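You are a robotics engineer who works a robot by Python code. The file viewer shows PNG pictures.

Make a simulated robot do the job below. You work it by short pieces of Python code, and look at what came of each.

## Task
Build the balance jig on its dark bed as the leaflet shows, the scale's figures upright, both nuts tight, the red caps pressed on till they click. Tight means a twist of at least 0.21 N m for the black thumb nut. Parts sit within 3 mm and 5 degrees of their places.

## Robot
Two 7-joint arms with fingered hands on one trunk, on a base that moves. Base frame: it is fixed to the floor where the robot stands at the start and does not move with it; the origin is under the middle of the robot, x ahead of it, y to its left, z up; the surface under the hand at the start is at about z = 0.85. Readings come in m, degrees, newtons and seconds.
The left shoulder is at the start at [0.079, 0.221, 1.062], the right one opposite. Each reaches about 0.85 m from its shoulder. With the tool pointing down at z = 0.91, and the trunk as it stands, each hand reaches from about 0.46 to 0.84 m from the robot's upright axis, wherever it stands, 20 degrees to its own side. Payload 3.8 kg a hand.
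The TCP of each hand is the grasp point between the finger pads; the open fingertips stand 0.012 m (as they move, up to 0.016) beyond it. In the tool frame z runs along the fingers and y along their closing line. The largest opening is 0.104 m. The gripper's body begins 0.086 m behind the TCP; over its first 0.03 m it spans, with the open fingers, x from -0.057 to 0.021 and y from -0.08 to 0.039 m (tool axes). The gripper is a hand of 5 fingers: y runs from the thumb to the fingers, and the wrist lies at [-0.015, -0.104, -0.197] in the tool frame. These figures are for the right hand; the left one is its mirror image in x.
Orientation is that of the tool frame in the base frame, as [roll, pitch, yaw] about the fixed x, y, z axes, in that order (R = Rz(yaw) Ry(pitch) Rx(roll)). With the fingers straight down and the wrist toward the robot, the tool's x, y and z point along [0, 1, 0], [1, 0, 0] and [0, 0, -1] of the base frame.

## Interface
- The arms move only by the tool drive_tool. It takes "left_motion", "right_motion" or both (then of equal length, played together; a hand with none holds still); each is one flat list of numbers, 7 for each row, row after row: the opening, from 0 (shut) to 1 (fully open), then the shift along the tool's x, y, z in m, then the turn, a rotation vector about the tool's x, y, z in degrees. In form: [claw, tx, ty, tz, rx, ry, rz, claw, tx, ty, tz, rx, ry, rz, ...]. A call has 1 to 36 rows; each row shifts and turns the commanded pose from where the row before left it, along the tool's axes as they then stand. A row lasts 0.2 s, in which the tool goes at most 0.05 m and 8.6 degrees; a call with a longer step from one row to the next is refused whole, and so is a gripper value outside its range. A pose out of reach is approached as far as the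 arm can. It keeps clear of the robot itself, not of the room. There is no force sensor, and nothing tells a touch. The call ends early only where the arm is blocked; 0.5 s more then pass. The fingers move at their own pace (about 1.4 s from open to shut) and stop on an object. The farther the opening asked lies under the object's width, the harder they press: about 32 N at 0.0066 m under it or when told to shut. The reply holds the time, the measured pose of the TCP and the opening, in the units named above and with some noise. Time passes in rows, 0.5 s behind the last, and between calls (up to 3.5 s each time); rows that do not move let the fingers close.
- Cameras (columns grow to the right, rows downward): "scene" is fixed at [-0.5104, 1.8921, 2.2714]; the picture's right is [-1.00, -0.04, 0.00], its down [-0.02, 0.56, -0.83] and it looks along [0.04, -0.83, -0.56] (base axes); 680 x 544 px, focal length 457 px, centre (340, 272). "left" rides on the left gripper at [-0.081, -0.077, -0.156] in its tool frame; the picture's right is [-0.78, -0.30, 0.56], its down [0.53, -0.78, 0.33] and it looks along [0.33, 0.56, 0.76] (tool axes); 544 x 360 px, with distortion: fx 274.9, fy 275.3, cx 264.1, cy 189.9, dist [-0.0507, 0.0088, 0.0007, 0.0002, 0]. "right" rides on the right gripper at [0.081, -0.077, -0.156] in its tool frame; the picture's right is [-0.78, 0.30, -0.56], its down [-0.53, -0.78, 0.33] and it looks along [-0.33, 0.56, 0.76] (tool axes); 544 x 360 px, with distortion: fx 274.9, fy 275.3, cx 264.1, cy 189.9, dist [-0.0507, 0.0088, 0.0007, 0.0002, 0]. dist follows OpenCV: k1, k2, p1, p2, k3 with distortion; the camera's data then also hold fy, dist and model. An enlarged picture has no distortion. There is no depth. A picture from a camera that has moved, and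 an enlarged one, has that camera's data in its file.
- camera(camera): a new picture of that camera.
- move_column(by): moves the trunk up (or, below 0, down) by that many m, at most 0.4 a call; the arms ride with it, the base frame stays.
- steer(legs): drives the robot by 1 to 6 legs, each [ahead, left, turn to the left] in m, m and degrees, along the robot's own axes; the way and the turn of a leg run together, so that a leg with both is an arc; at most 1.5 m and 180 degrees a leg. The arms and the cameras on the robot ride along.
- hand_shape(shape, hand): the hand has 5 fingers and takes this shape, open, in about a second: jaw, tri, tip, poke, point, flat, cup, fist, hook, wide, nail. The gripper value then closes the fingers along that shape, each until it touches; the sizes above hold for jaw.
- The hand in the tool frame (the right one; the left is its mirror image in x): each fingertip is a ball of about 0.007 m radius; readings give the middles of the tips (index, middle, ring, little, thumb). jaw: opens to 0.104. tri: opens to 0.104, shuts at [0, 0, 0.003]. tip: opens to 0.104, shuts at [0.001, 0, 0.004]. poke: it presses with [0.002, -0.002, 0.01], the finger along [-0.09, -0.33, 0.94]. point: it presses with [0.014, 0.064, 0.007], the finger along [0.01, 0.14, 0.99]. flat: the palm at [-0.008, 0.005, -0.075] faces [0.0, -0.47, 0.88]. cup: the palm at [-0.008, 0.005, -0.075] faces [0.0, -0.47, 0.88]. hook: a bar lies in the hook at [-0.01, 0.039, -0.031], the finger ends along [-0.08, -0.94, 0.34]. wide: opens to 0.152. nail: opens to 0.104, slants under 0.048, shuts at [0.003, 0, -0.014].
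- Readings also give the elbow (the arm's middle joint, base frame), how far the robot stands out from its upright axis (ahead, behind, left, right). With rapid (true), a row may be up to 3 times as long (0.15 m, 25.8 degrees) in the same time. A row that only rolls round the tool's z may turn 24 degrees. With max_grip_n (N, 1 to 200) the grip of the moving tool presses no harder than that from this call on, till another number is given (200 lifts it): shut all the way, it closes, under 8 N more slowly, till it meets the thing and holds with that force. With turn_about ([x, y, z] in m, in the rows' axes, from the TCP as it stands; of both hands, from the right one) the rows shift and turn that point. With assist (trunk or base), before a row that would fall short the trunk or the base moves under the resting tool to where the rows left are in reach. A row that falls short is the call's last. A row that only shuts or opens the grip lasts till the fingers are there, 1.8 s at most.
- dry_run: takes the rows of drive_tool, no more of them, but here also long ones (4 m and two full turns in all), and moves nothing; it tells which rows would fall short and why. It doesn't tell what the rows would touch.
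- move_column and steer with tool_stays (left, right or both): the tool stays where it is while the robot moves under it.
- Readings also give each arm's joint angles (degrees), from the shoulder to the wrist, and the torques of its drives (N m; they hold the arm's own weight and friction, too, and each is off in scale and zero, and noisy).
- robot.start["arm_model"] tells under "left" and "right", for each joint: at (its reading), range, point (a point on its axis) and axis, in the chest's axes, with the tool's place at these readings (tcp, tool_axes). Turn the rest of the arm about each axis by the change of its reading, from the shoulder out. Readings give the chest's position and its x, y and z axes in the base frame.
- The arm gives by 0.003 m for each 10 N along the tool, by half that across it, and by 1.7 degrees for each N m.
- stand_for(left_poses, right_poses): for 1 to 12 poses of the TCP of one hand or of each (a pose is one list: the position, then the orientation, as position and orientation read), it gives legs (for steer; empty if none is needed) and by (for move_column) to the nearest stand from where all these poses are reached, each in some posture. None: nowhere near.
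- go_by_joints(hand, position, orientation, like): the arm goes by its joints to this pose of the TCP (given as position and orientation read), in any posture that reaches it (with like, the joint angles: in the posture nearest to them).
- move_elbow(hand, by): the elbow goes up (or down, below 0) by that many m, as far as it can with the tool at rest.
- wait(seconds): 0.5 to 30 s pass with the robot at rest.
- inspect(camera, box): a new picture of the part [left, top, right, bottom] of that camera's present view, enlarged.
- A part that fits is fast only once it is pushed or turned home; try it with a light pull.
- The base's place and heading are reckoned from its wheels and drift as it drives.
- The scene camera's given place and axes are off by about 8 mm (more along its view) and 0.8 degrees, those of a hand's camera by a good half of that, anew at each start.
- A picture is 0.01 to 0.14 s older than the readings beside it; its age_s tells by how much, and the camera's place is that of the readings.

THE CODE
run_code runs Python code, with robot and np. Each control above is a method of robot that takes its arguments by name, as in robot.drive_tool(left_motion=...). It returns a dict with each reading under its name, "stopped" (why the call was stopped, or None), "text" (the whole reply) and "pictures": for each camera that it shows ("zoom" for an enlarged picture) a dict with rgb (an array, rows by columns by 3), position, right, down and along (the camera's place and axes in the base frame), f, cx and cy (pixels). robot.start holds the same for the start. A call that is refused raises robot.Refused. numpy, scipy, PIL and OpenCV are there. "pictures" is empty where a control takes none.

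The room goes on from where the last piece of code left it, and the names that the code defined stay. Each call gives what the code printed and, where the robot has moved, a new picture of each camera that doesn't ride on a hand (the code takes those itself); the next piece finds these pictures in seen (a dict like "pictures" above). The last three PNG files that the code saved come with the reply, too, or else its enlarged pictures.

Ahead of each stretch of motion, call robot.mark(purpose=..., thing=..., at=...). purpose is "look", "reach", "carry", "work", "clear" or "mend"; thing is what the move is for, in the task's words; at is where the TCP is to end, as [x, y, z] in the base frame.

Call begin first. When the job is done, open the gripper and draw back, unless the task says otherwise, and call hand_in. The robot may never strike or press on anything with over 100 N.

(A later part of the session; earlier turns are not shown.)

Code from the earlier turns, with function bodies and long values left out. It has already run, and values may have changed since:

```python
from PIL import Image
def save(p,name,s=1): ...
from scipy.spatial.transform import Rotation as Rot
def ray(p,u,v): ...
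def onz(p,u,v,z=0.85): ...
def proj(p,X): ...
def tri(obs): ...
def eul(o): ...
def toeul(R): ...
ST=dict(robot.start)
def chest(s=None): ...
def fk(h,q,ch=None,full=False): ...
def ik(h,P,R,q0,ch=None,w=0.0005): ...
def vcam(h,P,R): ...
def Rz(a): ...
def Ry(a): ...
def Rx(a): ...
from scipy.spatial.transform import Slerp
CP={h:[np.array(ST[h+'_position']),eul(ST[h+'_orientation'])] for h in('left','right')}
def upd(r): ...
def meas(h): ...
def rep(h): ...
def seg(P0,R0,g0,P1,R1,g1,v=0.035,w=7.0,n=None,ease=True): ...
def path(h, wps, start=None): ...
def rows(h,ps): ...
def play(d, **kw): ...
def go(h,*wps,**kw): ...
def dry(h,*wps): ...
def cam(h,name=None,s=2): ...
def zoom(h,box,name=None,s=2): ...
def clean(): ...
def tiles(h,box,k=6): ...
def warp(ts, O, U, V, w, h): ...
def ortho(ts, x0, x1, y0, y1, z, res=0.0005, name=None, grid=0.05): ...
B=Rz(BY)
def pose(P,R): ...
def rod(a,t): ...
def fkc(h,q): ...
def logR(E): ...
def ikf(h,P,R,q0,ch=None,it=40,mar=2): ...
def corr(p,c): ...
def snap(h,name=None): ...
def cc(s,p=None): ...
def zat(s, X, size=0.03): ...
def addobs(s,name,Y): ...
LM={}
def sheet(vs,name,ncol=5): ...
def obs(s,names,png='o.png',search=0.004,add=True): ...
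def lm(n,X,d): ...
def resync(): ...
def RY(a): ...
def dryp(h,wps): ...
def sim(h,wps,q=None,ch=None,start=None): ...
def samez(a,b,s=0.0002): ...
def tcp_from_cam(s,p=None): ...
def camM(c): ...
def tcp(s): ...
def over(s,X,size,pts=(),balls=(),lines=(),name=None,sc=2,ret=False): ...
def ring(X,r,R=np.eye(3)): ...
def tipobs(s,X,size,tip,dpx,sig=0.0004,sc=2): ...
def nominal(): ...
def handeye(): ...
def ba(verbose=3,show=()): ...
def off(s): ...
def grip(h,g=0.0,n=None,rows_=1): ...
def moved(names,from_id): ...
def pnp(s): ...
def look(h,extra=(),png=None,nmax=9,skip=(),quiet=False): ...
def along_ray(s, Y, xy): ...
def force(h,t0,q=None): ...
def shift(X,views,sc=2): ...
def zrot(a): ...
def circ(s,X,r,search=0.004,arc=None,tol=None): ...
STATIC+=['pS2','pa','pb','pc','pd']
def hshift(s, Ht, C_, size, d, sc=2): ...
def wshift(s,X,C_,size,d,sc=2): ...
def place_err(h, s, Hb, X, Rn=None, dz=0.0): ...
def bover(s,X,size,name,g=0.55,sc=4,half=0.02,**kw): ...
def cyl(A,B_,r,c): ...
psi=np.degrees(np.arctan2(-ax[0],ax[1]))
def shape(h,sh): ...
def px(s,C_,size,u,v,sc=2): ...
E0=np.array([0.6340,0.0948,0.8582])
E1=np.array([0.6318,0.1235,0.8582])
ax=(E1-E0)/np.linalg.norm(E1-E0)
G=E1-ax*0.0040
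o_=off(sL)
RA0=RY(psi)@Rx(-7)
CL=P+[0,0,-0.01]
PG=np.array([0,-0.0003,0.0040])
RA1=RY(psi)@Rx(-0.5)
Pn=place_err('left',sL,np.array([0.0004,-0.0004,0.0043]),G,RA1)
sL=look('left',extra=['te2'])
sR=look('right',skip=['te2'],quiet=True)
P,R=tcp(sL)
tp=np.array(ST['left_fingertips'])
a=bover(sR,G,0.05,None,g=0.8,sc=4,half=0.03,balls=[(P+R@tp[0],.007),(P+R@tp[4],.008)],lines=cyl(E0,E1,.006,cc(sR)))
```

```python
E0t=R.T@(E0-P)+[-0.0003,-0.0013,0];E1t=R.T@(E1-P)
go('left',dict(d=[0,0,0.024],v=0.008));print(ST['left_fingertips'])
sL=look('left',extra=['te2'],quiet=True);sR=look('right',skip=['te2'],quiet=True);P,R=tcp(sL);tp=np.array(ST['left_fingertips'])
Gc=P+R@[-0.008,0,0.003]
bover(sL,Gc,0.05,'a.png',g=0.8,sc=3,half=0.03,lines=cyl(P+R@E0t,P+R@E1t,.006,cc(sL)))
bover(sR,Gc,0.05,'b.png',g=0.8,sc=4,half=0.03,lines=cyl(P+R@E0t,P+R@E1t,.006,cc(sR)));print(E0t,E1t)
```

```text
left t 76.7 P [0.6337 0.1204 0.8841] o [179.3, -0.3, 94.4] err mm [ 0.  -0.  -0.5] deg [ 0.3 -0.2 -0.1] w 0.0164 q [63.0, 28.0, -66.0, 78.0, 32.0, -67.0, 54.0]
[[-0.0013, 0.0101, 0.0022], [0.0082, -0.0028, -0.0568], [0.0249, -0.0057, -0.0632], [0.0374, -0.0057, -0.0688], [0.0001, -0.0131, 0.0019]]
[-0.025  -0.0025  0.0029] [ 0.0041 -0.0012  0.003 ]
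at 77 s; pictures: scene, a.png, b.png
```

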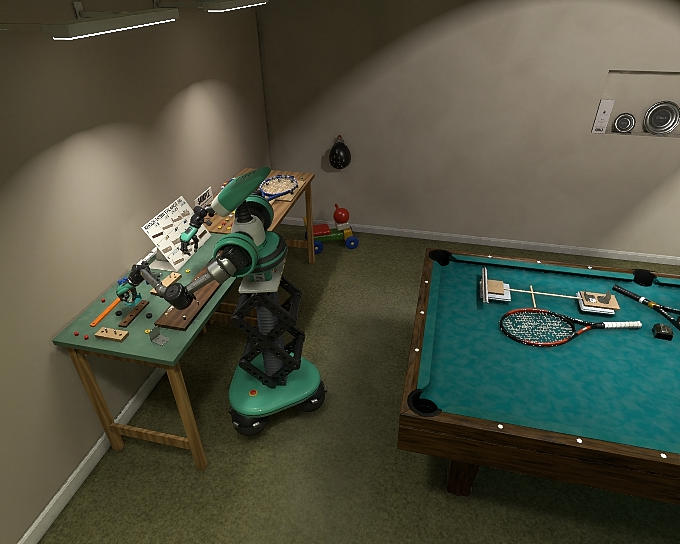

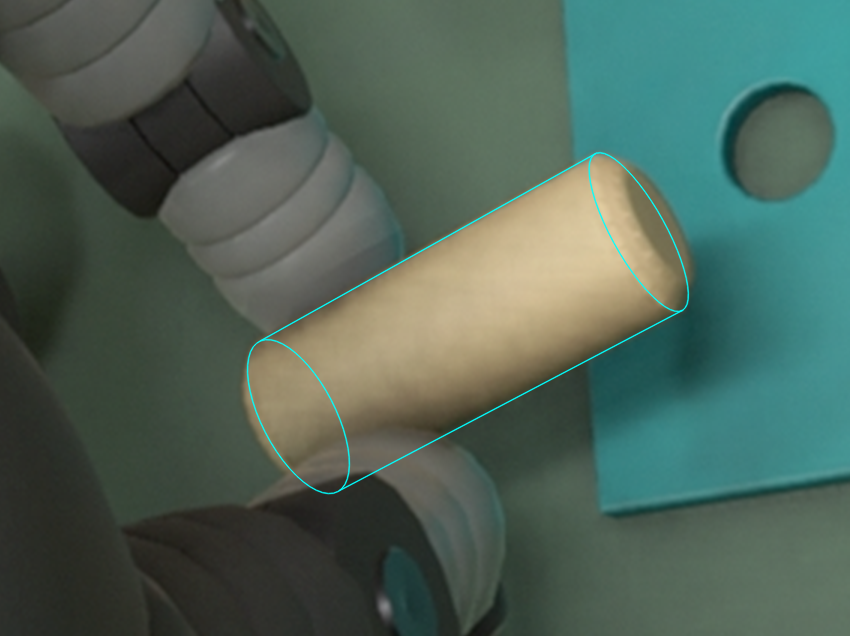

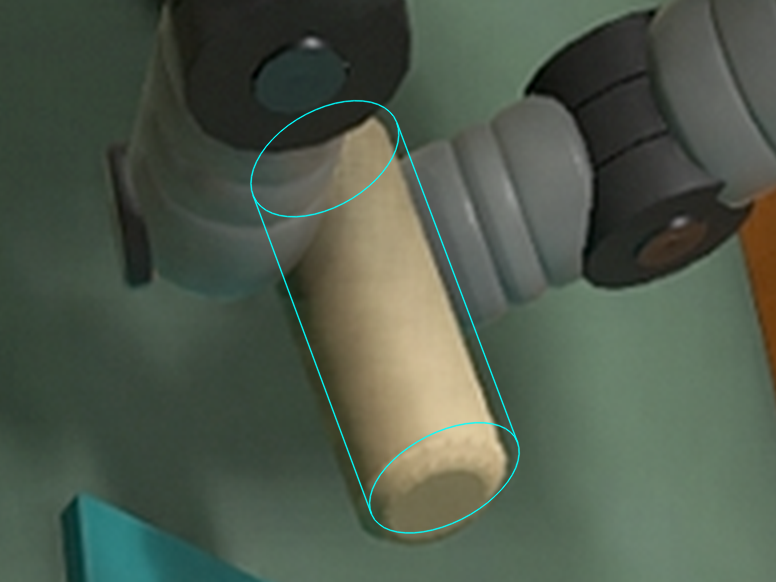

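```python
e0,_=shift(P+R@E0t,[(sL,Gc,0.05,(0,0)),(sR,Gc,0.05,(-8*2/4,4*2/4))]);e1,_=shift(P+R@E1t,[(sL,Gc,0.05,(0,0)),(sR,Gc,0.05,(-6*2/4,4*2/4))])
E0t=R.T@(e0-P);E1t=R.T@(e1-P);print(E0t,E1t)
t=np.radians(45);a_=np.array([0,np.sin(t),-np.cos(t)]);yB=np.array([1.,0,0])
RB_=np.stack([np.cross(yB,a_),yB,a_],1)@Rx(-4);RA_=np.stack([a_,yB,np.cross(a_,yB)],1)
at=(E1t-E0t)/np.linalg.norm(E1t-E0t);RA_=RA_@Rot.align_vectors([[1,0,0]],[at])[0].as_matrix()
H_=np.array([0.505,0.055,0.95]);HP2=np.array([0,0.0035,-0.001])
pl=path('left',[dict(P=H_-RA_@E0t+[0.0005,0.0005,0],R=RA_,n=10),dict(n=1)])
pr=path('right',[dict(P=H_-0.03*a_-RB_@HP2+[0.0025,0.001,0],R=RB_,g=0.24,n=11)])
dryp('left',[(p,r) for p,r,g in pl]);dryp('right',[(p,r) for p,r,g in pr])
play({'left':pl,'right':pr});print(ST['left_fingertips'])
sL=look('left');sR=look('right',skip=['te2']);P,R=tcp(sL)
Gc=P+R@[-0.02,0,0.003]
bover(sL,Gc,0.07,'a.png',g=0.8,sc=3,half=0.045,lines=cyl(P+R@E0t,P+R@E1t,.006,cc(sL)))
bover(sR,Gc,0.07,'b.png',g=0.8,sc=3,half=0.045,lines=cyl(P+R@E0t,P+R@E1t,.006,cc(sR)))
Pb,Rb=tcp(sR);print(Rb.T@(P+R@E0t-Pb),Rb.T@(P+R@E1t-Pb))
```

```text
[-0.0246 -0.0021  0.004 ] [ 0.0046 -0.0007  0.004 ]
left every row is in reach
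left 
right every row is in reach
right 
left t 79.3 P [0.5051 0.0754 0.9356] o [-177.8, 45.0, 93.7] err mm [-1.4 -0.4  0.2] deg [-0.1 -0.3  0.3] w 0.0164 q [38.0, 53.0, -49.0, 112.0, 53.0, -39.0, 67.0]
right t 79.3 P [0.5021 0.0351 0.9704] o [176.7, -45.1, 89.7] err mm [-2.  -0.6  0.1] deg [0.1 0.5 0.2] w 0.0257 q [34.0, 30.0, -44.0, 113.0, 30.0, -55.0, 73.0]
[[-0.0013, 0.0101, 0.0022], [0.0082, -0.0028, -0.0568], [0.0249, -0.0057, -0.0632], [0.0374, -0.0057, -0.0688], [0.0001, -0.0131, 0.0019]]
snap 56 left used {'lb1': 0.09, 'n2': 0.03, 'lb2': 0.03, 'sc2': 0.07, 'sc1': 0.05, 'c2': 0.08} dropped ['c3'] 
   tcp [0.5058 0.0753 0.9351] -cmd mm [-0.7 -0.5 -0.4] deg [-0.09 -0.24  0.23] -rd [ 0.7 -0.1 -0.5]
snap 57 right used {'n2': 0.03, 'sc1': 0.09, 'c1': 0.1} dropped ['n1', 'y1', 'c2', 'sb2', 'sb1', 'c4'] 
   tcp [0.5037 0.0355 0.971 ] -cmd mm [-0.4 -0.2  0.7] deg [0.08 0.42 0.11] -rd [1.6 0.4 0.6]
[-0.0013 -0.0007  0.0289] [-0.0014 -0.0025  0.0581]
at 79 s; pictures: scene, a.png, b.png
```

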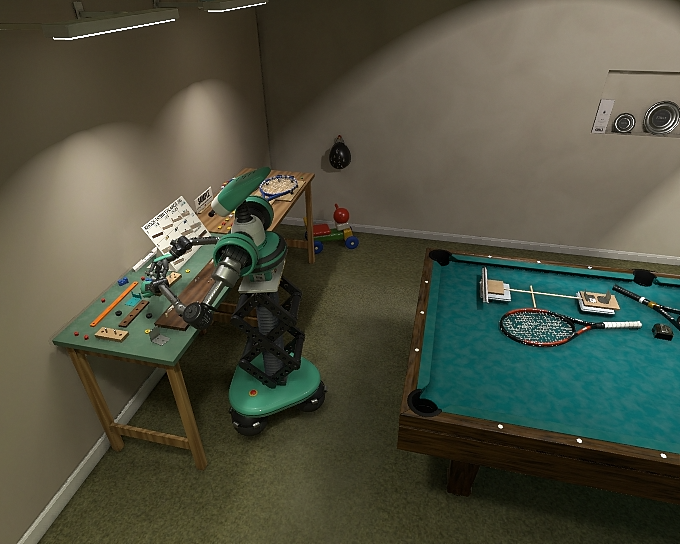

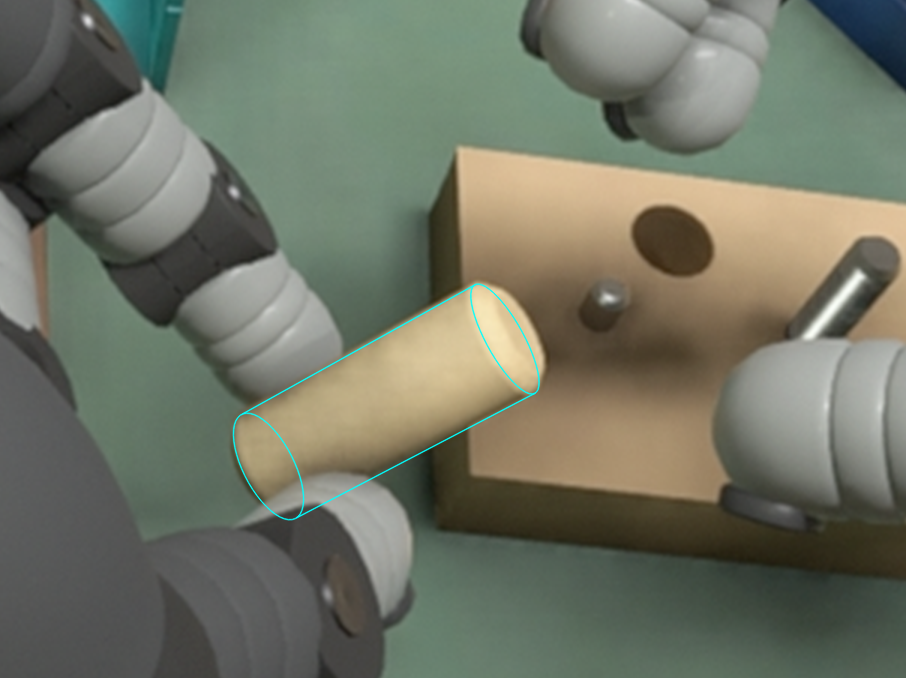

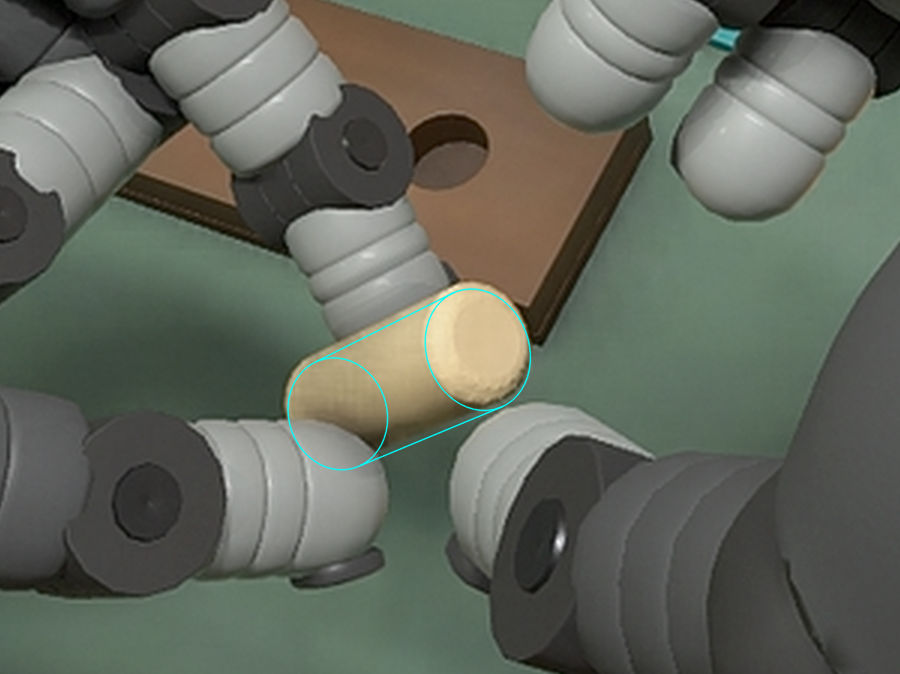

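```python
e0,er=shift(P+R@E0t,[(sL,Gc,0.07,(0,0)),(sR,Gc,0.07,(-2*2/3,-6*2/3))]);print(e0-(P+R@E0t),er)
Pn=place_err('right',sR,np.array([0,0.003,-0.001]),e0);print(Pn-CP['right'][0])
go('right',dict(P=Pn,g=0.2,n=4));print(ST['right_fingertips'])
sL=look('left',quiet=True);sR=look('right',skip=['te2','n1','y1','c2','sb2','sb1','c4']);P,R=tcp(sL);Pb,Rb=tcp(sR)
Gc=P+R@[-0.015,0,0.003]
bover(sL,Gc,0.07,'a.png',g=0.8,sc=3,half=0.035,lines=cyl(P+R@E0t,P+R@E1t,.006,cc(sL)))
bover(sR,Gc,0.07,'b.png',g=0.8,sc=3,half=0.035,lines=cyl(P+R@E0t,P+R@E1t,.006,cc(sR)))
print(Rb.T@(P+R@E0t-Pb),Rb.T@(P+R@E1t-Pb))
```

```text
[0.0001 0.0002 0.0005] [0.0002670722442333376, 0.0002670722442331088]
[-0.0017  0.0206 -0.0217]
right t 80.6 P [0.5002 0.0558 0.9481] o [176.7, -45.1, 89.7] err mm [-2.2 -0.5 -0.5] deg [0.1 0.5 0.2] w 0.0215 q [33.0, 27.0, -47.0, 111.0, 26.0, -53.0, 74.0]
[[0.0087, 0.0169, 0.0031], [-0.0088, 0.0177, 0.0038], [-0.0246, -0.0072, -0.0551], [-0.0352, -0.008, -0.0622], [0.0011, -0.0183, 0.0026]]
snap 59 right used {'c3': 0.04, 'sc2': 0.05, 'n2': 0.07, 'sc1': 0.08} dropped [] 
   tcp [0.501  0.056  0.9482] -cmd mm [-1.4 -0.3 -0.4] deg [0.12 0.37 0.07] -rd [0.8 0.2 0.1]
[ 0.0009  0.0043 -0.0017] [0.0008 0.0024 0.0274]
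at 81 s; pictures: scene, a.png, b.png
```

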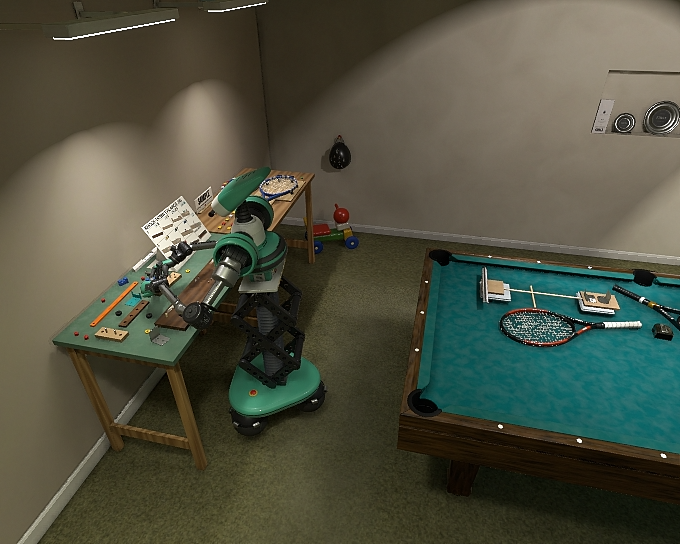

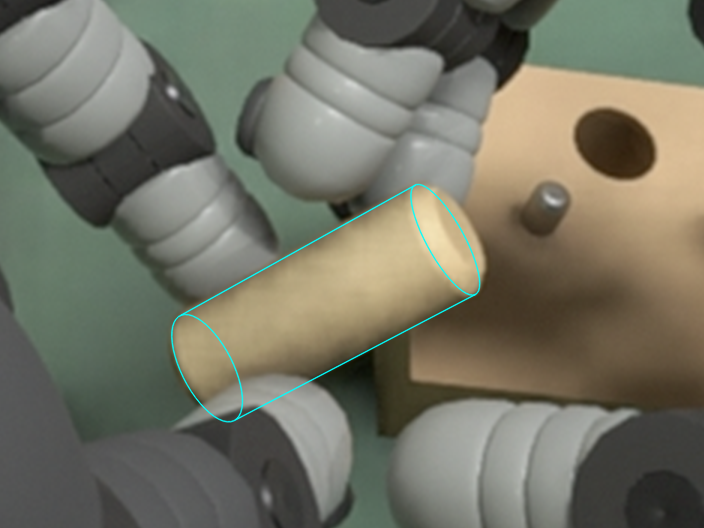

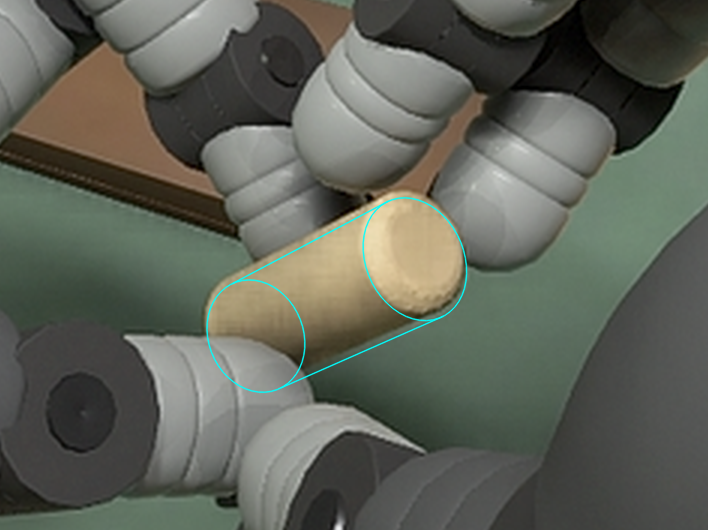

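```python
go('right',dict(d=Rb@[0.0012,0.0016,0],g=0.15,n=2),dict(g=0.062,n=3),dict(n=1),max_grip_n=6);print(ST['right_fingertips'])
sL=look('left',quiet=True);sR=look('right',skip=['te2','n1','y1','c2','sb2','sb1','c4']);P,R=tcp(sL);Pb,Rb=tcp(sR)
bover(sL,Gc,0.07,'a.png',g=0.8,sc=3,half=0.035,lines=cyl(P+R@E0t,P+R@E1t,.006,cc(sL)))
bover(sR,Gc,0.07,'b.png',g=0.8,sc=3,half=0.035,lines=cyl(P+R@E0t,P+R@E1t,.006,cc(sR)))
print(Rb.T@(P+R@E0t-Pb),Rb.T@(P+R@E1t-Pb))
```

```text
right t 83.3 P [0.5027 0.0573 0.9477] o [176.5, -45.1, 89.8] err mm [-1.3  0.3 -1.9] deg [0.1 0.4 0.2] w 0.0094 q [34.0, 27.0, -47.0, 110.0, 26.0, -53.0, 74.0]
[[0.009, 0.0115, 0.0038], [-0.0092, 0.0111, 0.0024], [-0.0254, -0.0067, -0.064], [-0.0353, -0.0052, -0.0695], [-0.0007, -0.0087, 0.0018]]
snap 61 right used {'c3': 0.07, 'sc2': 0.09, 'n2': 0.11, 'sc1': 0.08} dropped [] 
   tcp [0.5021 0.0562 0.9481] -cmd mm [-1.9 -0.8 -1.4] deg [0.07 0.29 0.02] -rd [-0.6 -1.1  0.4]
[ 0.0006  0.0033 -0.0021] [0.0006 0.0014 0.0271]
at 83 s; pictures: scene, a.png, b.png
```

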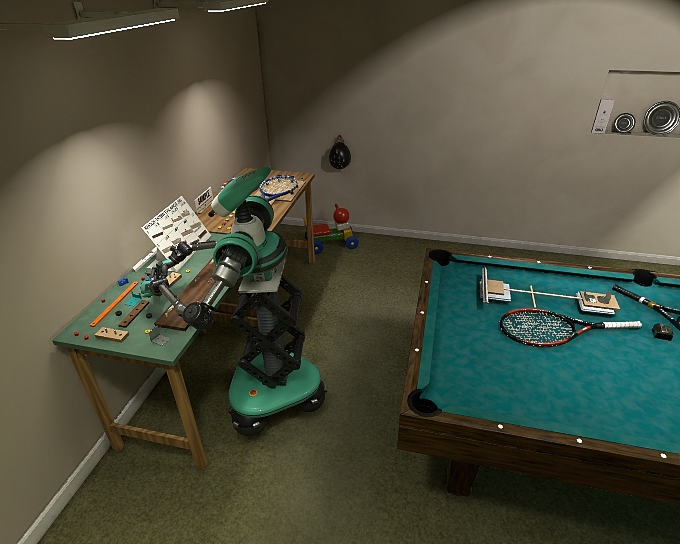

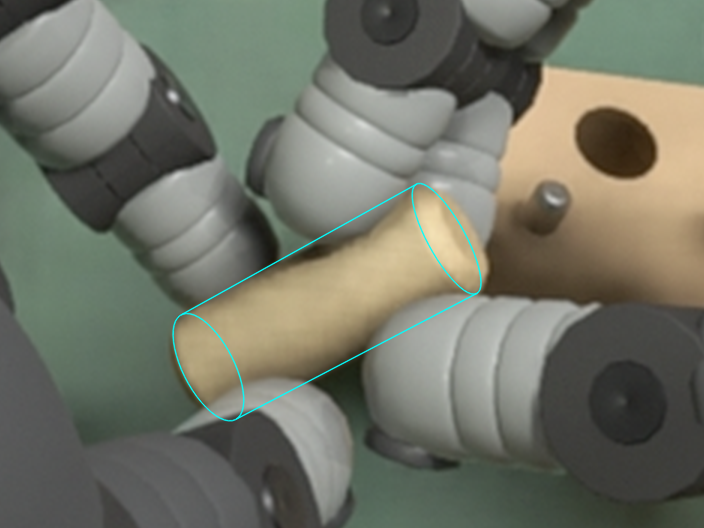

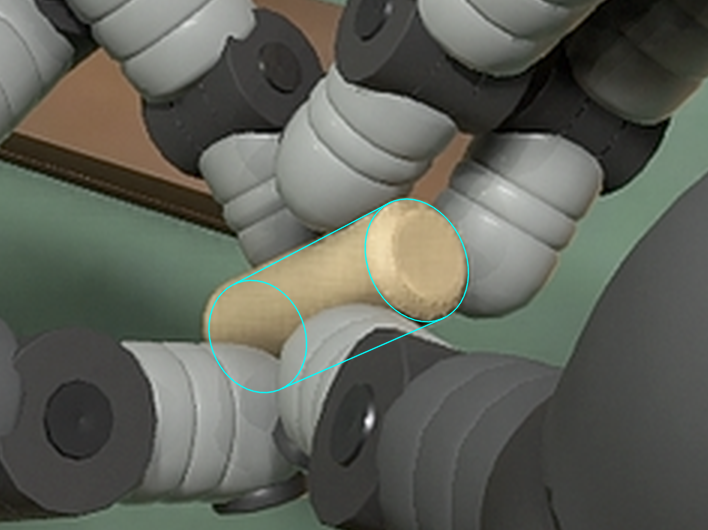

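```python
HT_R=Rb.T@(P+R@E0t-Pb);HB_R=Rb.T@(P+R@E1t-Pb)
robot.mark(purpose='clear',thing='fallen dowel',at=(CP['left'][0]+[0,0.04,0.005]).tolist())
go('left',dict(g=0.25,n=2),dict(d=[0,0.04,0.005],g=0.35,n=2));print(ST['right_fingertips'])
sL=look('left',quiet=True);sR=look('right',skip=['te2','n1','y1','c2','sb2','sb1','c4']);Pb,Rb=tcp(sR)
Gc=Pb+Rb@[0,0,0.012]
bover(sL,Gc,0.05,'a.png',g=0.8,sc=3,half=0.03,lines=cyl(Pb+Rb@HT_R,Pb+Rb@HB_R,.006,cc(sL)))
bover(sR,Gc,0.05,'b.png',g=0.8,sc=3,half=0.03,lines=cyl(Pb+Rb@HT_R,Pb+Rb@HB_R,.006,cc(sR)));
```

```text
left t 85.2 P [0.505  0.1159 0.9409] o [-177.8, 44.9, 93.5] err mm [-1.5  0.1  0.5] deg [ 0.  -0.3  0.1] w 0.0345 q [37.0, 60.0, -48.0, 112.0, 62.0, -35.0, 61.0]
[[0.0086, 0.0097, 0.0045], [-0.0095, 0.0099, 0.0034], [-0.0242, -0.004, -0.0638], [-0.0353, -0.0052, -0.0695], [-0.0007, -0.0087, 0.0018]]
snap 63 right used {'c3': 0.07, 'sc2': 0.1, 'n2': 0.12, 'sc1': 0.08} dropped [] 
   tcp [0.5019 0.0565 0.9483] -cmd mm [-2.1 -0.6 -1.3] deg [0.06 0.29 0.04] -rd [-0.8 -0.8  0.7]
at 85 s; pictures: scene, a.png, b.png
```

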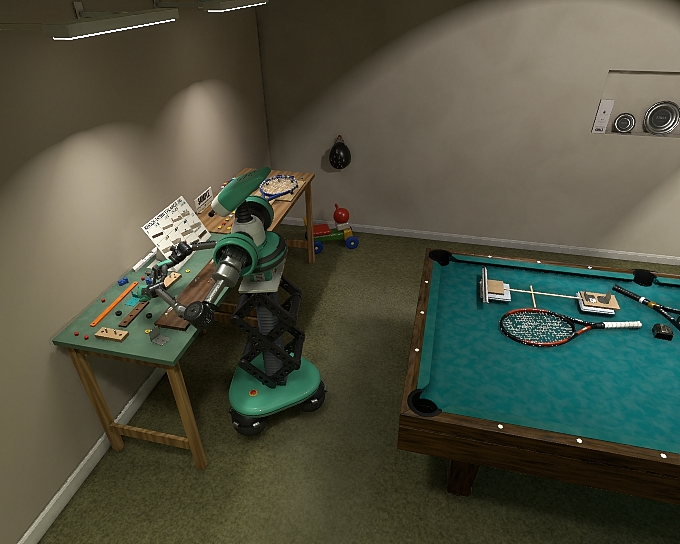

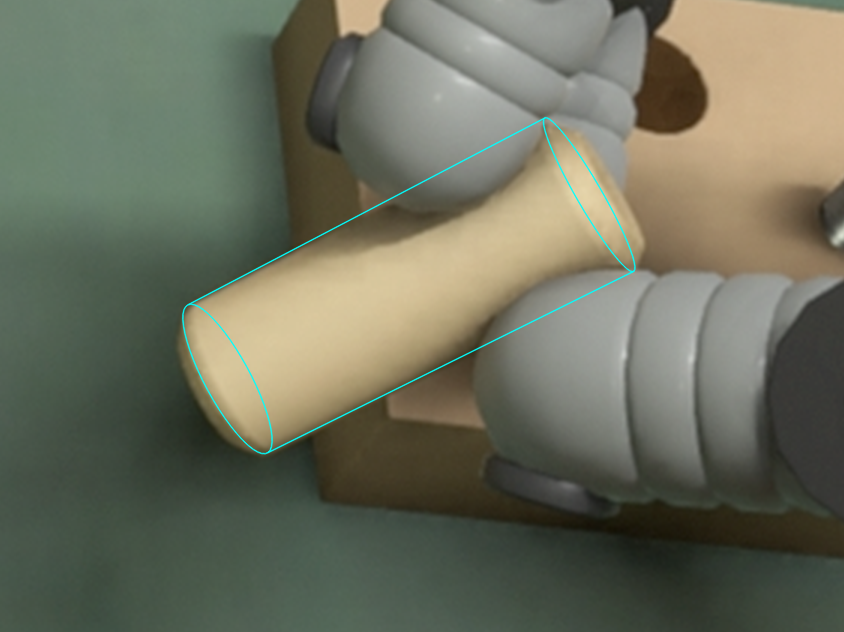

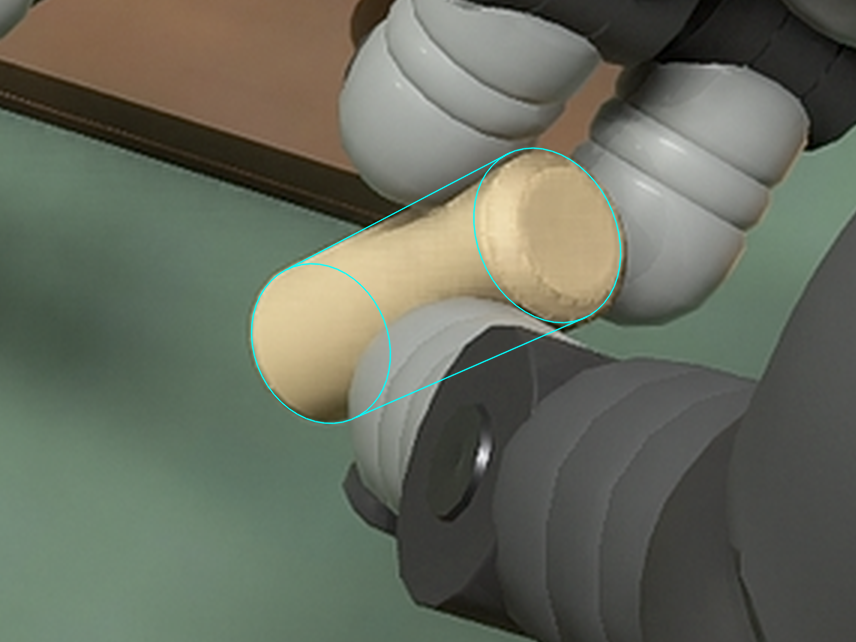

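```python
lm('hD',LM['hC']+B@[-0.032,-0.120,0],.013);samez('hD','hC')
R_=RY(55)@Rx(-4);RhR=zrot(R_@(HT_R-HB_R))@R_
tg=LM['hD']+[0,0,0.026]-RhR@HB_R+[0.003,0.001,0]
robot.mark(purpose='carry',thing='dowel',at=(tg-[0,0,.04]).tolist())
pr=path('right',[dict(P=[0.42,-0.10,0.975],R=RY(25)@Ry(-20)@Rx(-2),n=5),dict(P=tg+[0.01,0.02,0.01],R=RhR,n=8),dict(P=tg,n=2)])
print(toeul(CP['right'][1]),toeul(RY(25)@Ry(-20)),toeul(RY(25)@Ry(20)))
Rm=Slerp([0,1],Rot.from_matrix([CP['right'][1],RhR]))(0.42).as_matrix()
pr=path('right',[dict(P=[0.42,-0.10,0.975],R=Rm,n=5,ease=False),dict(P=tg+[0.01,0.02,0.01],R=RhR,n=7,ease=False),dict(P=tg,n=2)])
SBc=(LM['sb1']+LM['sb2'])/2;u_=LM['sb1']-LM['sb2'];aSB=np.degrees(np.arctan2(u_[1],u_[0]));u_=LM['hA']-LM['hB'];aH=np.degrees(np.arctan2(u_[1],u_[0]));print(SBc,aSB,aH)
pl=path('left',[dict(P=[0.60,0.33,0.97],R=RY(aSB-90),g=0.75,n=14)])
dryp('right',[(p,r) for p,r,g in pr]);dryp('left',[(p,r) for p,r,g in pl])
HM=(LM['hA']+LM['hB'])/2
dryp('left',[([0.60,0.33,0.97],RY(aSB-90)),(SBc+[0,0,-0.004],RY(aSB-90)),(SBc+[0,0,0.06],RY(aSB-90)),(HM+[0,0,0.06],RY(aH-90)),(HM+[0,0,0.016],RY(aH-90))])
```

```text
[176. -45.  90.] [180.  20. 115.] [180. -20. 115.]
[0.6288 0.3409 0.869 ] -11.57204858921302 -10.88140843957584
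right every row is in reach
right 
left left hand would fall short: row 13, 14 (row 13: the arm is stretched; short by 0.01 m and 4.0 degrees; the last pose is in reach with the trunk moved by -0.05 m; with assist the robot looks for a place from which the rows are in reach)
left 
left left hand would fall short: row 1, 2, 3, 4 (row 1: the arm is stretched; short by 0.027 m and 13.0 degrees; another posture of the arm reaches the last pose; with assist the robot looks for a place from which the rows are in reach)
left
at 85 s; pictures: scene
```

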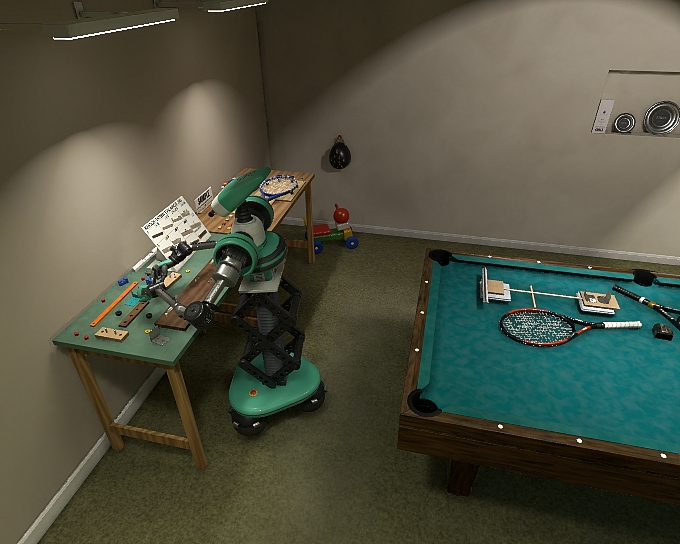

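```python
pl=path('left',[dict(P=[0.53,0.28,0.98],R=RY(-75),g=0.6,n=14)])
play({'left':pl,'right':pr});print(ST['right_fingertips'])
lm('dC',[*LM['hC'][:2],0.8877],0.012)
sR=look('right');o=obs(sR,['hD','dC'],'a.png',0.004);P,R=tcp(sR)
save(sR['p'],'r.png',2)
bover(sR,P+R@HB_R,0.05,'b.png',sc=3,half=0.03,lines=[ring(P+R@HT_R,.006),ring(P+R@HB_R,.006),ring(o['hD'],.0065)]);
```

```text
left t 88.5 P [0.5284 0.2794 0.9808] o [179.8, 0.2, 14.9] err mm [-1.6 -0.6  0.8] deg [-0.2  0.1 -0.1] w 0.0637 q [60.0, 55.0, -46.0, 80.0, 100.0, -81.0, -59.0]
right t 88.5 P [ 0.236  -0.3748  0.925 ] o [176.5, -0.2, 144.9] err mm [-1.8  0.8  1. ] deg [-0.1  0.2 -0.1] w 0.0061 q [57.0, 126.0, -88.0, 130.0, 141.0, -38.0, -88.0]
[[0.0081, 0.0104, 0.0046], [-0.0095, 0.0099, 0.0034], [-0.0242, -0.004, -0.0638], [-0.0374, -0.006, -0.0689], [0.0004, -0.009, 0.0031]]
snap 64 right used {'pS2': 0.01} dropped [] 
   tcp [ 0.2356 -0.3753  0.9245] -cmd mm [-2.3  0.3  0.5] deg [-0.05  0.18 -0.1 ] -rd [-0.4 -0.5 -0.5]
64 hD [ 0.2356 -0.3739  0.8711] d mm [-0.5 -0.2] dia 12.9
64 dC [ 0.2895 -0.2626  0.8877] d mm [-0.5 -0.8] dia 12.0
at 89 s; pictures: scene, a.png, r.png, b.png
```

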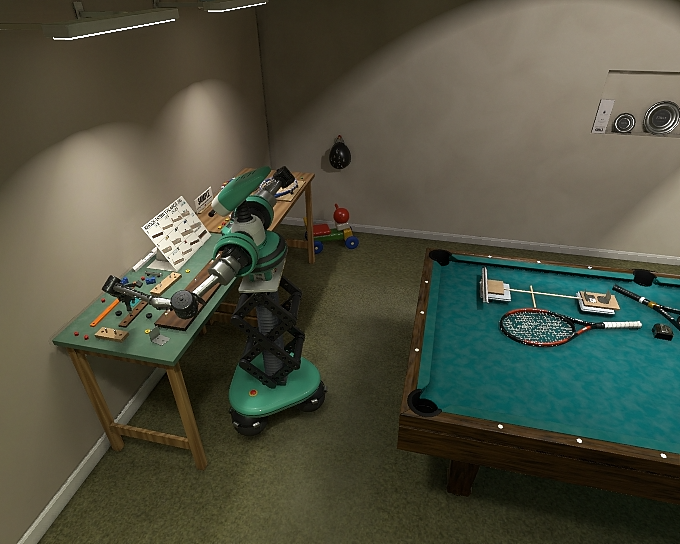

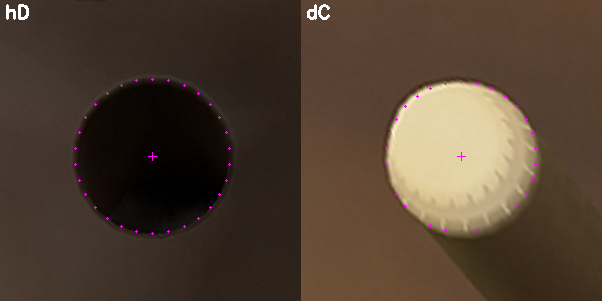

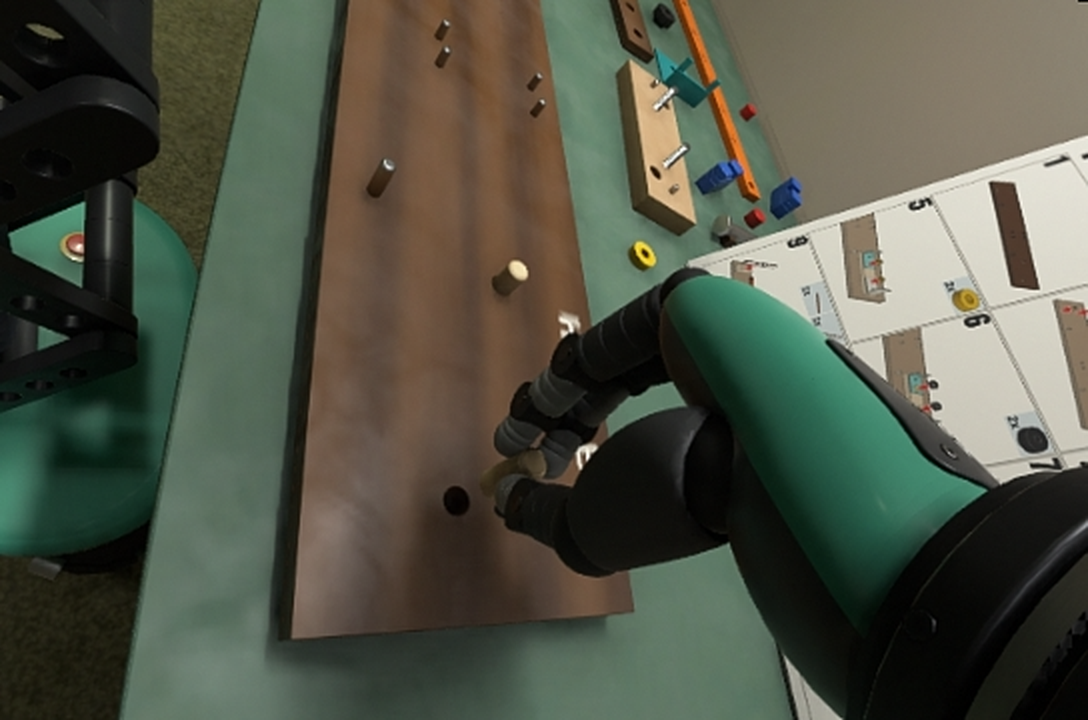

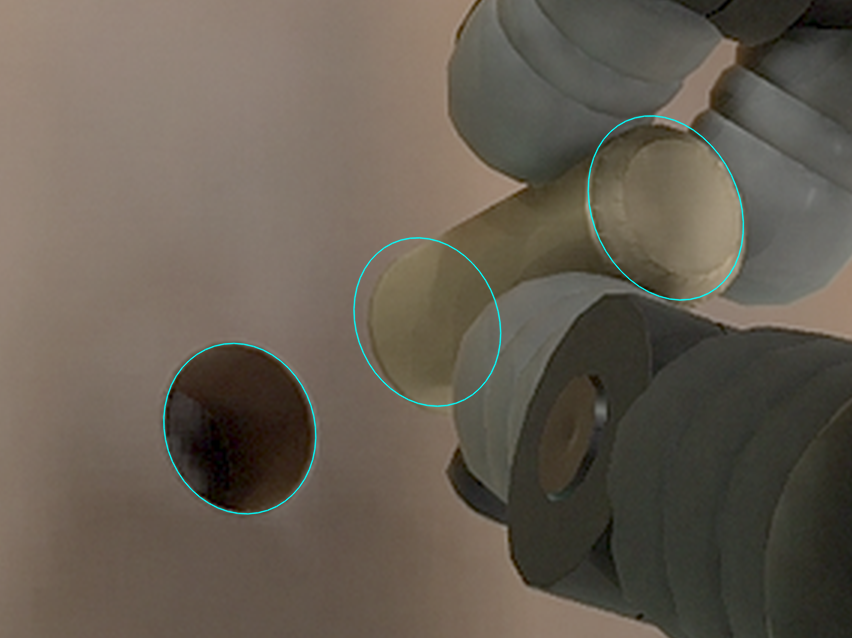

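```python
LM['hD']=o['hD'];LM['dC']=o['dC'];STATIC.append('dC')
lm('y2',onz(cc(sR),642/2,254/2,LM['y1'][2]),.022);samez('y1','y2');o=obs(sR,['y2'],None,0.004);LM['y2']=o['y2'];STATIC.append('y2')
C_=P+R@HB_R;HB_R=hshift(sR,HB_R,C_,0.05,(13,5),3);HT_R=hshift(sR,HT_R,C_,0.05,(0,5),3)
Pn=place_err('right',sR,HB_R,LM['hD'],None,0.004)
go('right',dict(P=Pn+[0,0,0.01],n=2),dict(P=Pn,n=3))
sR=look('right');P,R=tcp(sR);print('bottom-hole',P+R@HB_R-LM['hD'])
bover(sR,P+R@HB_R,0.035,'b.png',sc=4,half=0.02,lines=[ring(P+R@HT_R,.006),ring(P+R@HB_R,.006),ring(LM['hD'],.0065)]);
```

```text
64 y2 [ 0.4506 -0.2062  0.8572] d mm [4.1 1.1] dia 22.0
right t 89.9 P [ 0.2335 -0.3766  0.9022] o [176.5, -0.3, 144.9] err mm [-2.2  0.   0.7] deg [-0.1  0.3 -0.1] w 0.009 q [58.0, 123.0, -92.0, 128.0, 141.0, -36.0, -90.0]
snap 65 right used {'pS2': 0.09, 'dC': 0.07, 'y2': 0.02} dropped [] 
   tcp [ 0.2324 -0.3777  0.9027] -cmd mm [-3.4 -1.   1.2] deg [-0.11  0.25 -0.03] -rd [-1.1 -1.1  0.5]
bottom-hole [-0.0011 -0.0014  0.0047]
at 90 s; pictures: scene, b.png
```

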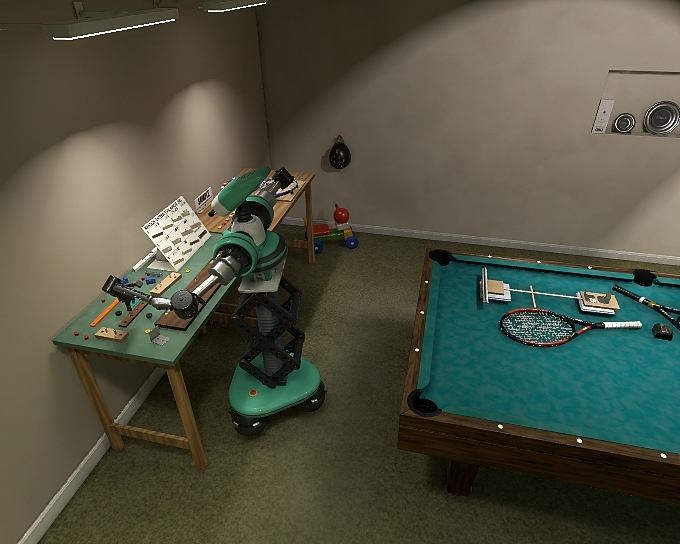

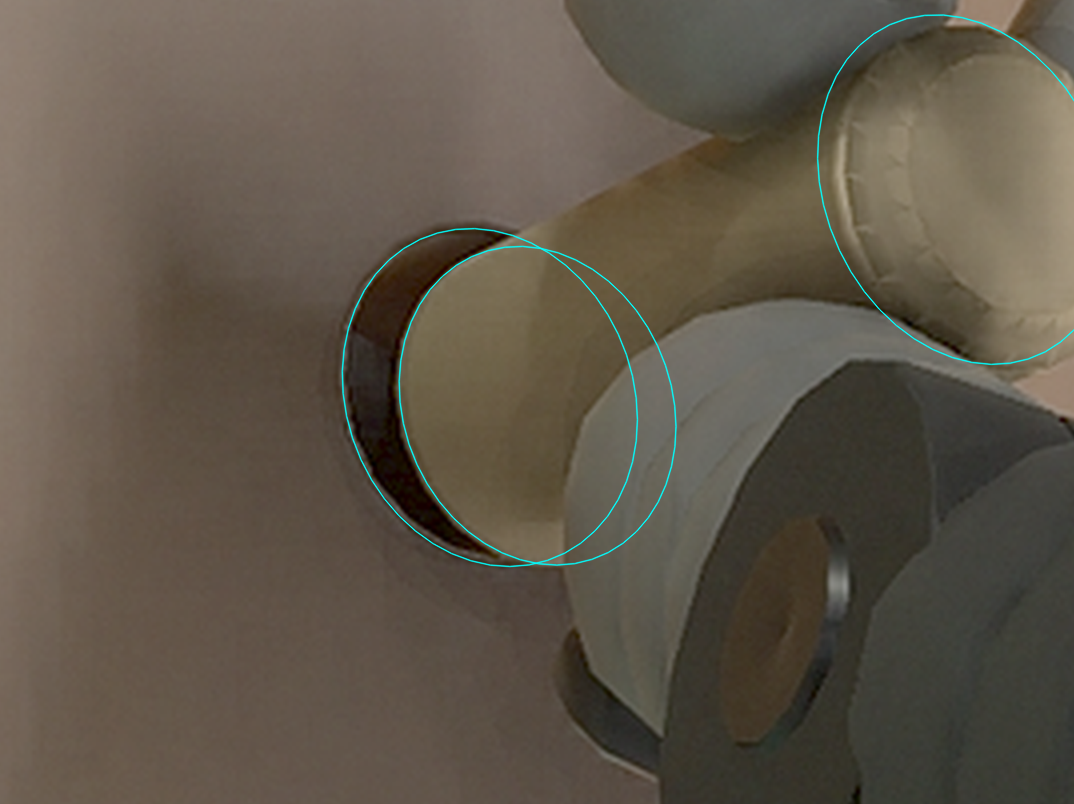

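```python
LM['hD']=wshift(sR,LM['hD'],P+R@HB_R,0.035,(0,-5),4)
e=P+R@HB_R-LM['hD']
go('right',dict(d=[-e[0]*.9,-e[1]*.9,-0.002],n=1))
sR=look('right');P,R=tcp(sR);print('bottom-hole',P+R@HB_R-LM['hD'])
bover(sR,P+R@HB_R,0.035,'b.png',sc=4,half=0.02,lines=[ring(P+R@HT_R,.006),ring(P+R@HB_R,.006),ring(LM['hD'],.0065)]);
```

```text
right t 90.4 P [ 0.234  -0.3762  0.9001] o [176.4, -0.3, 145.0] err mm [-2.8 -1.   0.6] deg [-0.   0.3  0. ] w 0.009 q [57.0, 123.0, -92.0, 128.0, 140.0, -36.0, -90.0]
snap 66 right used {'pS2': 0.07, 'dC': 0.07, 'y2': 0.02} dropped [] 
   tcp [ 0.2339 -0.3768  0.8996] -cmd mm [-3.  -1.5  0.1] deg [-0.1   0.27 -0.06] -rd [-0.1 -0.6 -0.5]
bottom-hole [ 0.0003 -0.0007  0.0016]
at 90 s; pictures: scene, b.png
```

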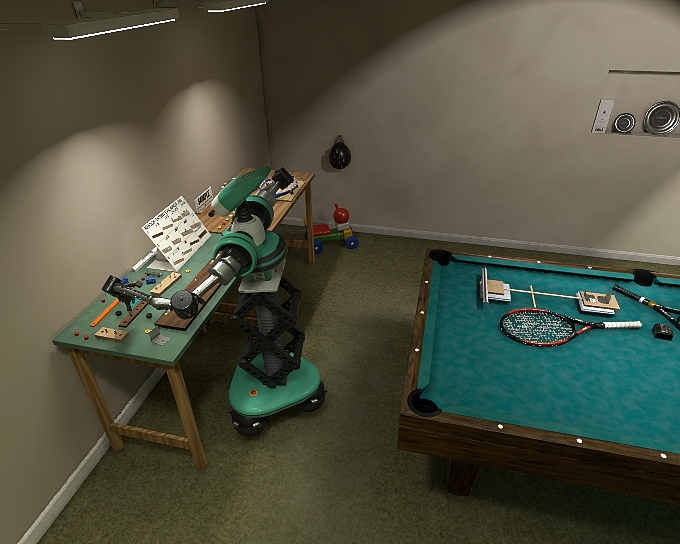

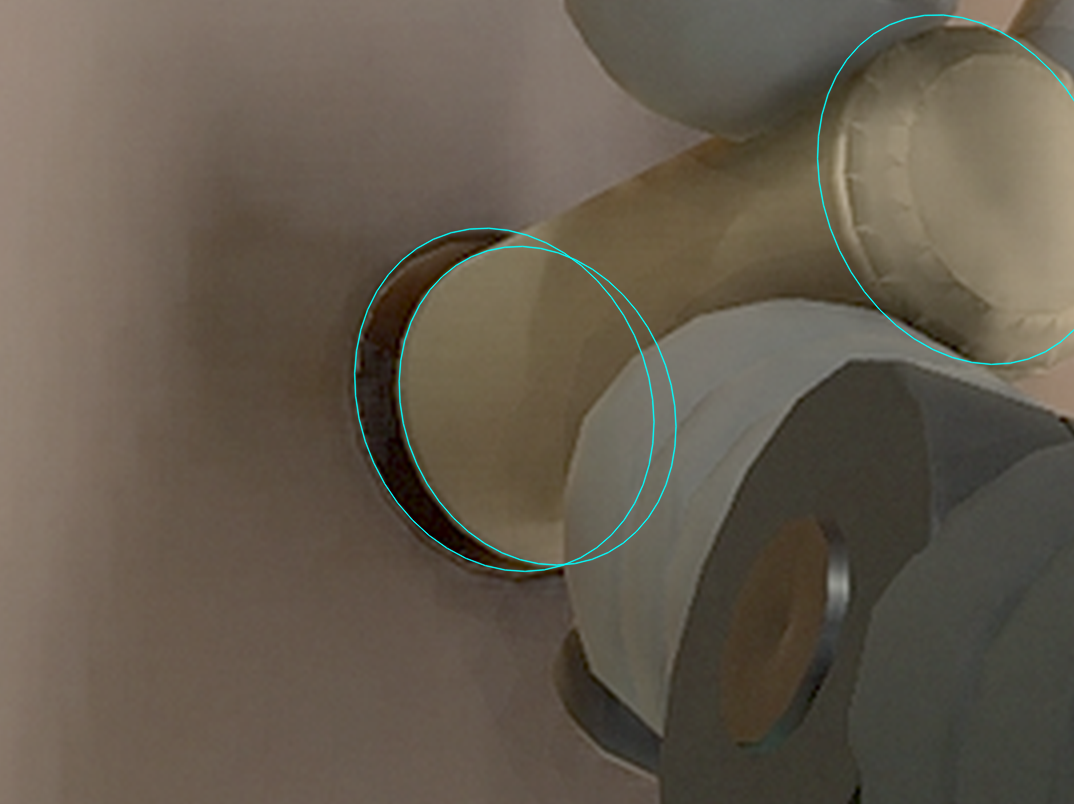

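```python
robot.mark(purpose='work',thing='dowel',at=(CP['right'][0]-[0,0,.014]).tolist())
def ringin(s,Ht,r=0.006,srch=0.004):
    P,R=tcp(s);Y,rad,v=circ(s,P+R@Ht,r,srch);return R.T@(Y-P),v
h0,v0=ringin(sR,HT_R)
go('right',dict(d=[-0.0002,0.0003,-0.006],v=0.003))
sR=look('right');h1,v1=ringin(sR,HT_R);print(h0,h1)
if np.linalg.norm(h1-h0)<0.0012:
    go('right',dict(d=[0,0,-0.008],v=0.004))
    sR=look('right');h2,v2=ringin(sR,HT_R);print(h2)
P,R=tcp(sR);print('bottom-hole',P+R@HB_R-LM['hD'])
bover(sR,P+R@HT_R,0.035,'b.png',sc=3,half=0.025,lines=[ring(P+R@HT_R,.006),ring(LM['hD'],.0065)]);
```

```text
right t 91.3 P [ 0.2335 -0.3758  0.8931] o [176.5, -0.4, 145.0] err mm [-3.1 -0.9 -0.4] deg [-0.   0.4  0. ] w 0.009 q [58.0, 122.0, -93.0, 128.0, 140.0, -35.0, -91.0]
snap 67 right used {'dC': 0.01} dropped ['pS2'] 
   tcp [ 0.233  -0.3764  0.8938] -cmd mm [-3.6 -1.4  0.3] deg [-0.07  0.33 -0.02] -rd [-0.5 -0.6  0.7]
[-0.0004  0.0032 -0.0021] [-0.0003  0.0032 -0.0021]
right t 92.2 P [ 0.2341 -0.3749  0.8855] o [176.5, -0.4, 145.0] err mm [-2.5  0.   0. ] deg [-0.   0.4  0. ] w 0.009 q [58.0, 121.0, -94.0, 127.0, 140.0, -34.0, -92.0]
snap 68 right used {'pS2': 0.09, 'dC': 0.08} dropped [] 
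   tcp [ 0.2329 -0.3755  0.8855] -cmd mm [-3.7 -0.6  0. ] deg [-0.11  0.3   0.04] -rd [-1.2 -0.6  0. ]
[-0.0003  0.0032 -0.0021]
bottom-hole [-0.0007  0.0006 -0.0125]
at 92 s; pictures: scene, b.png
```

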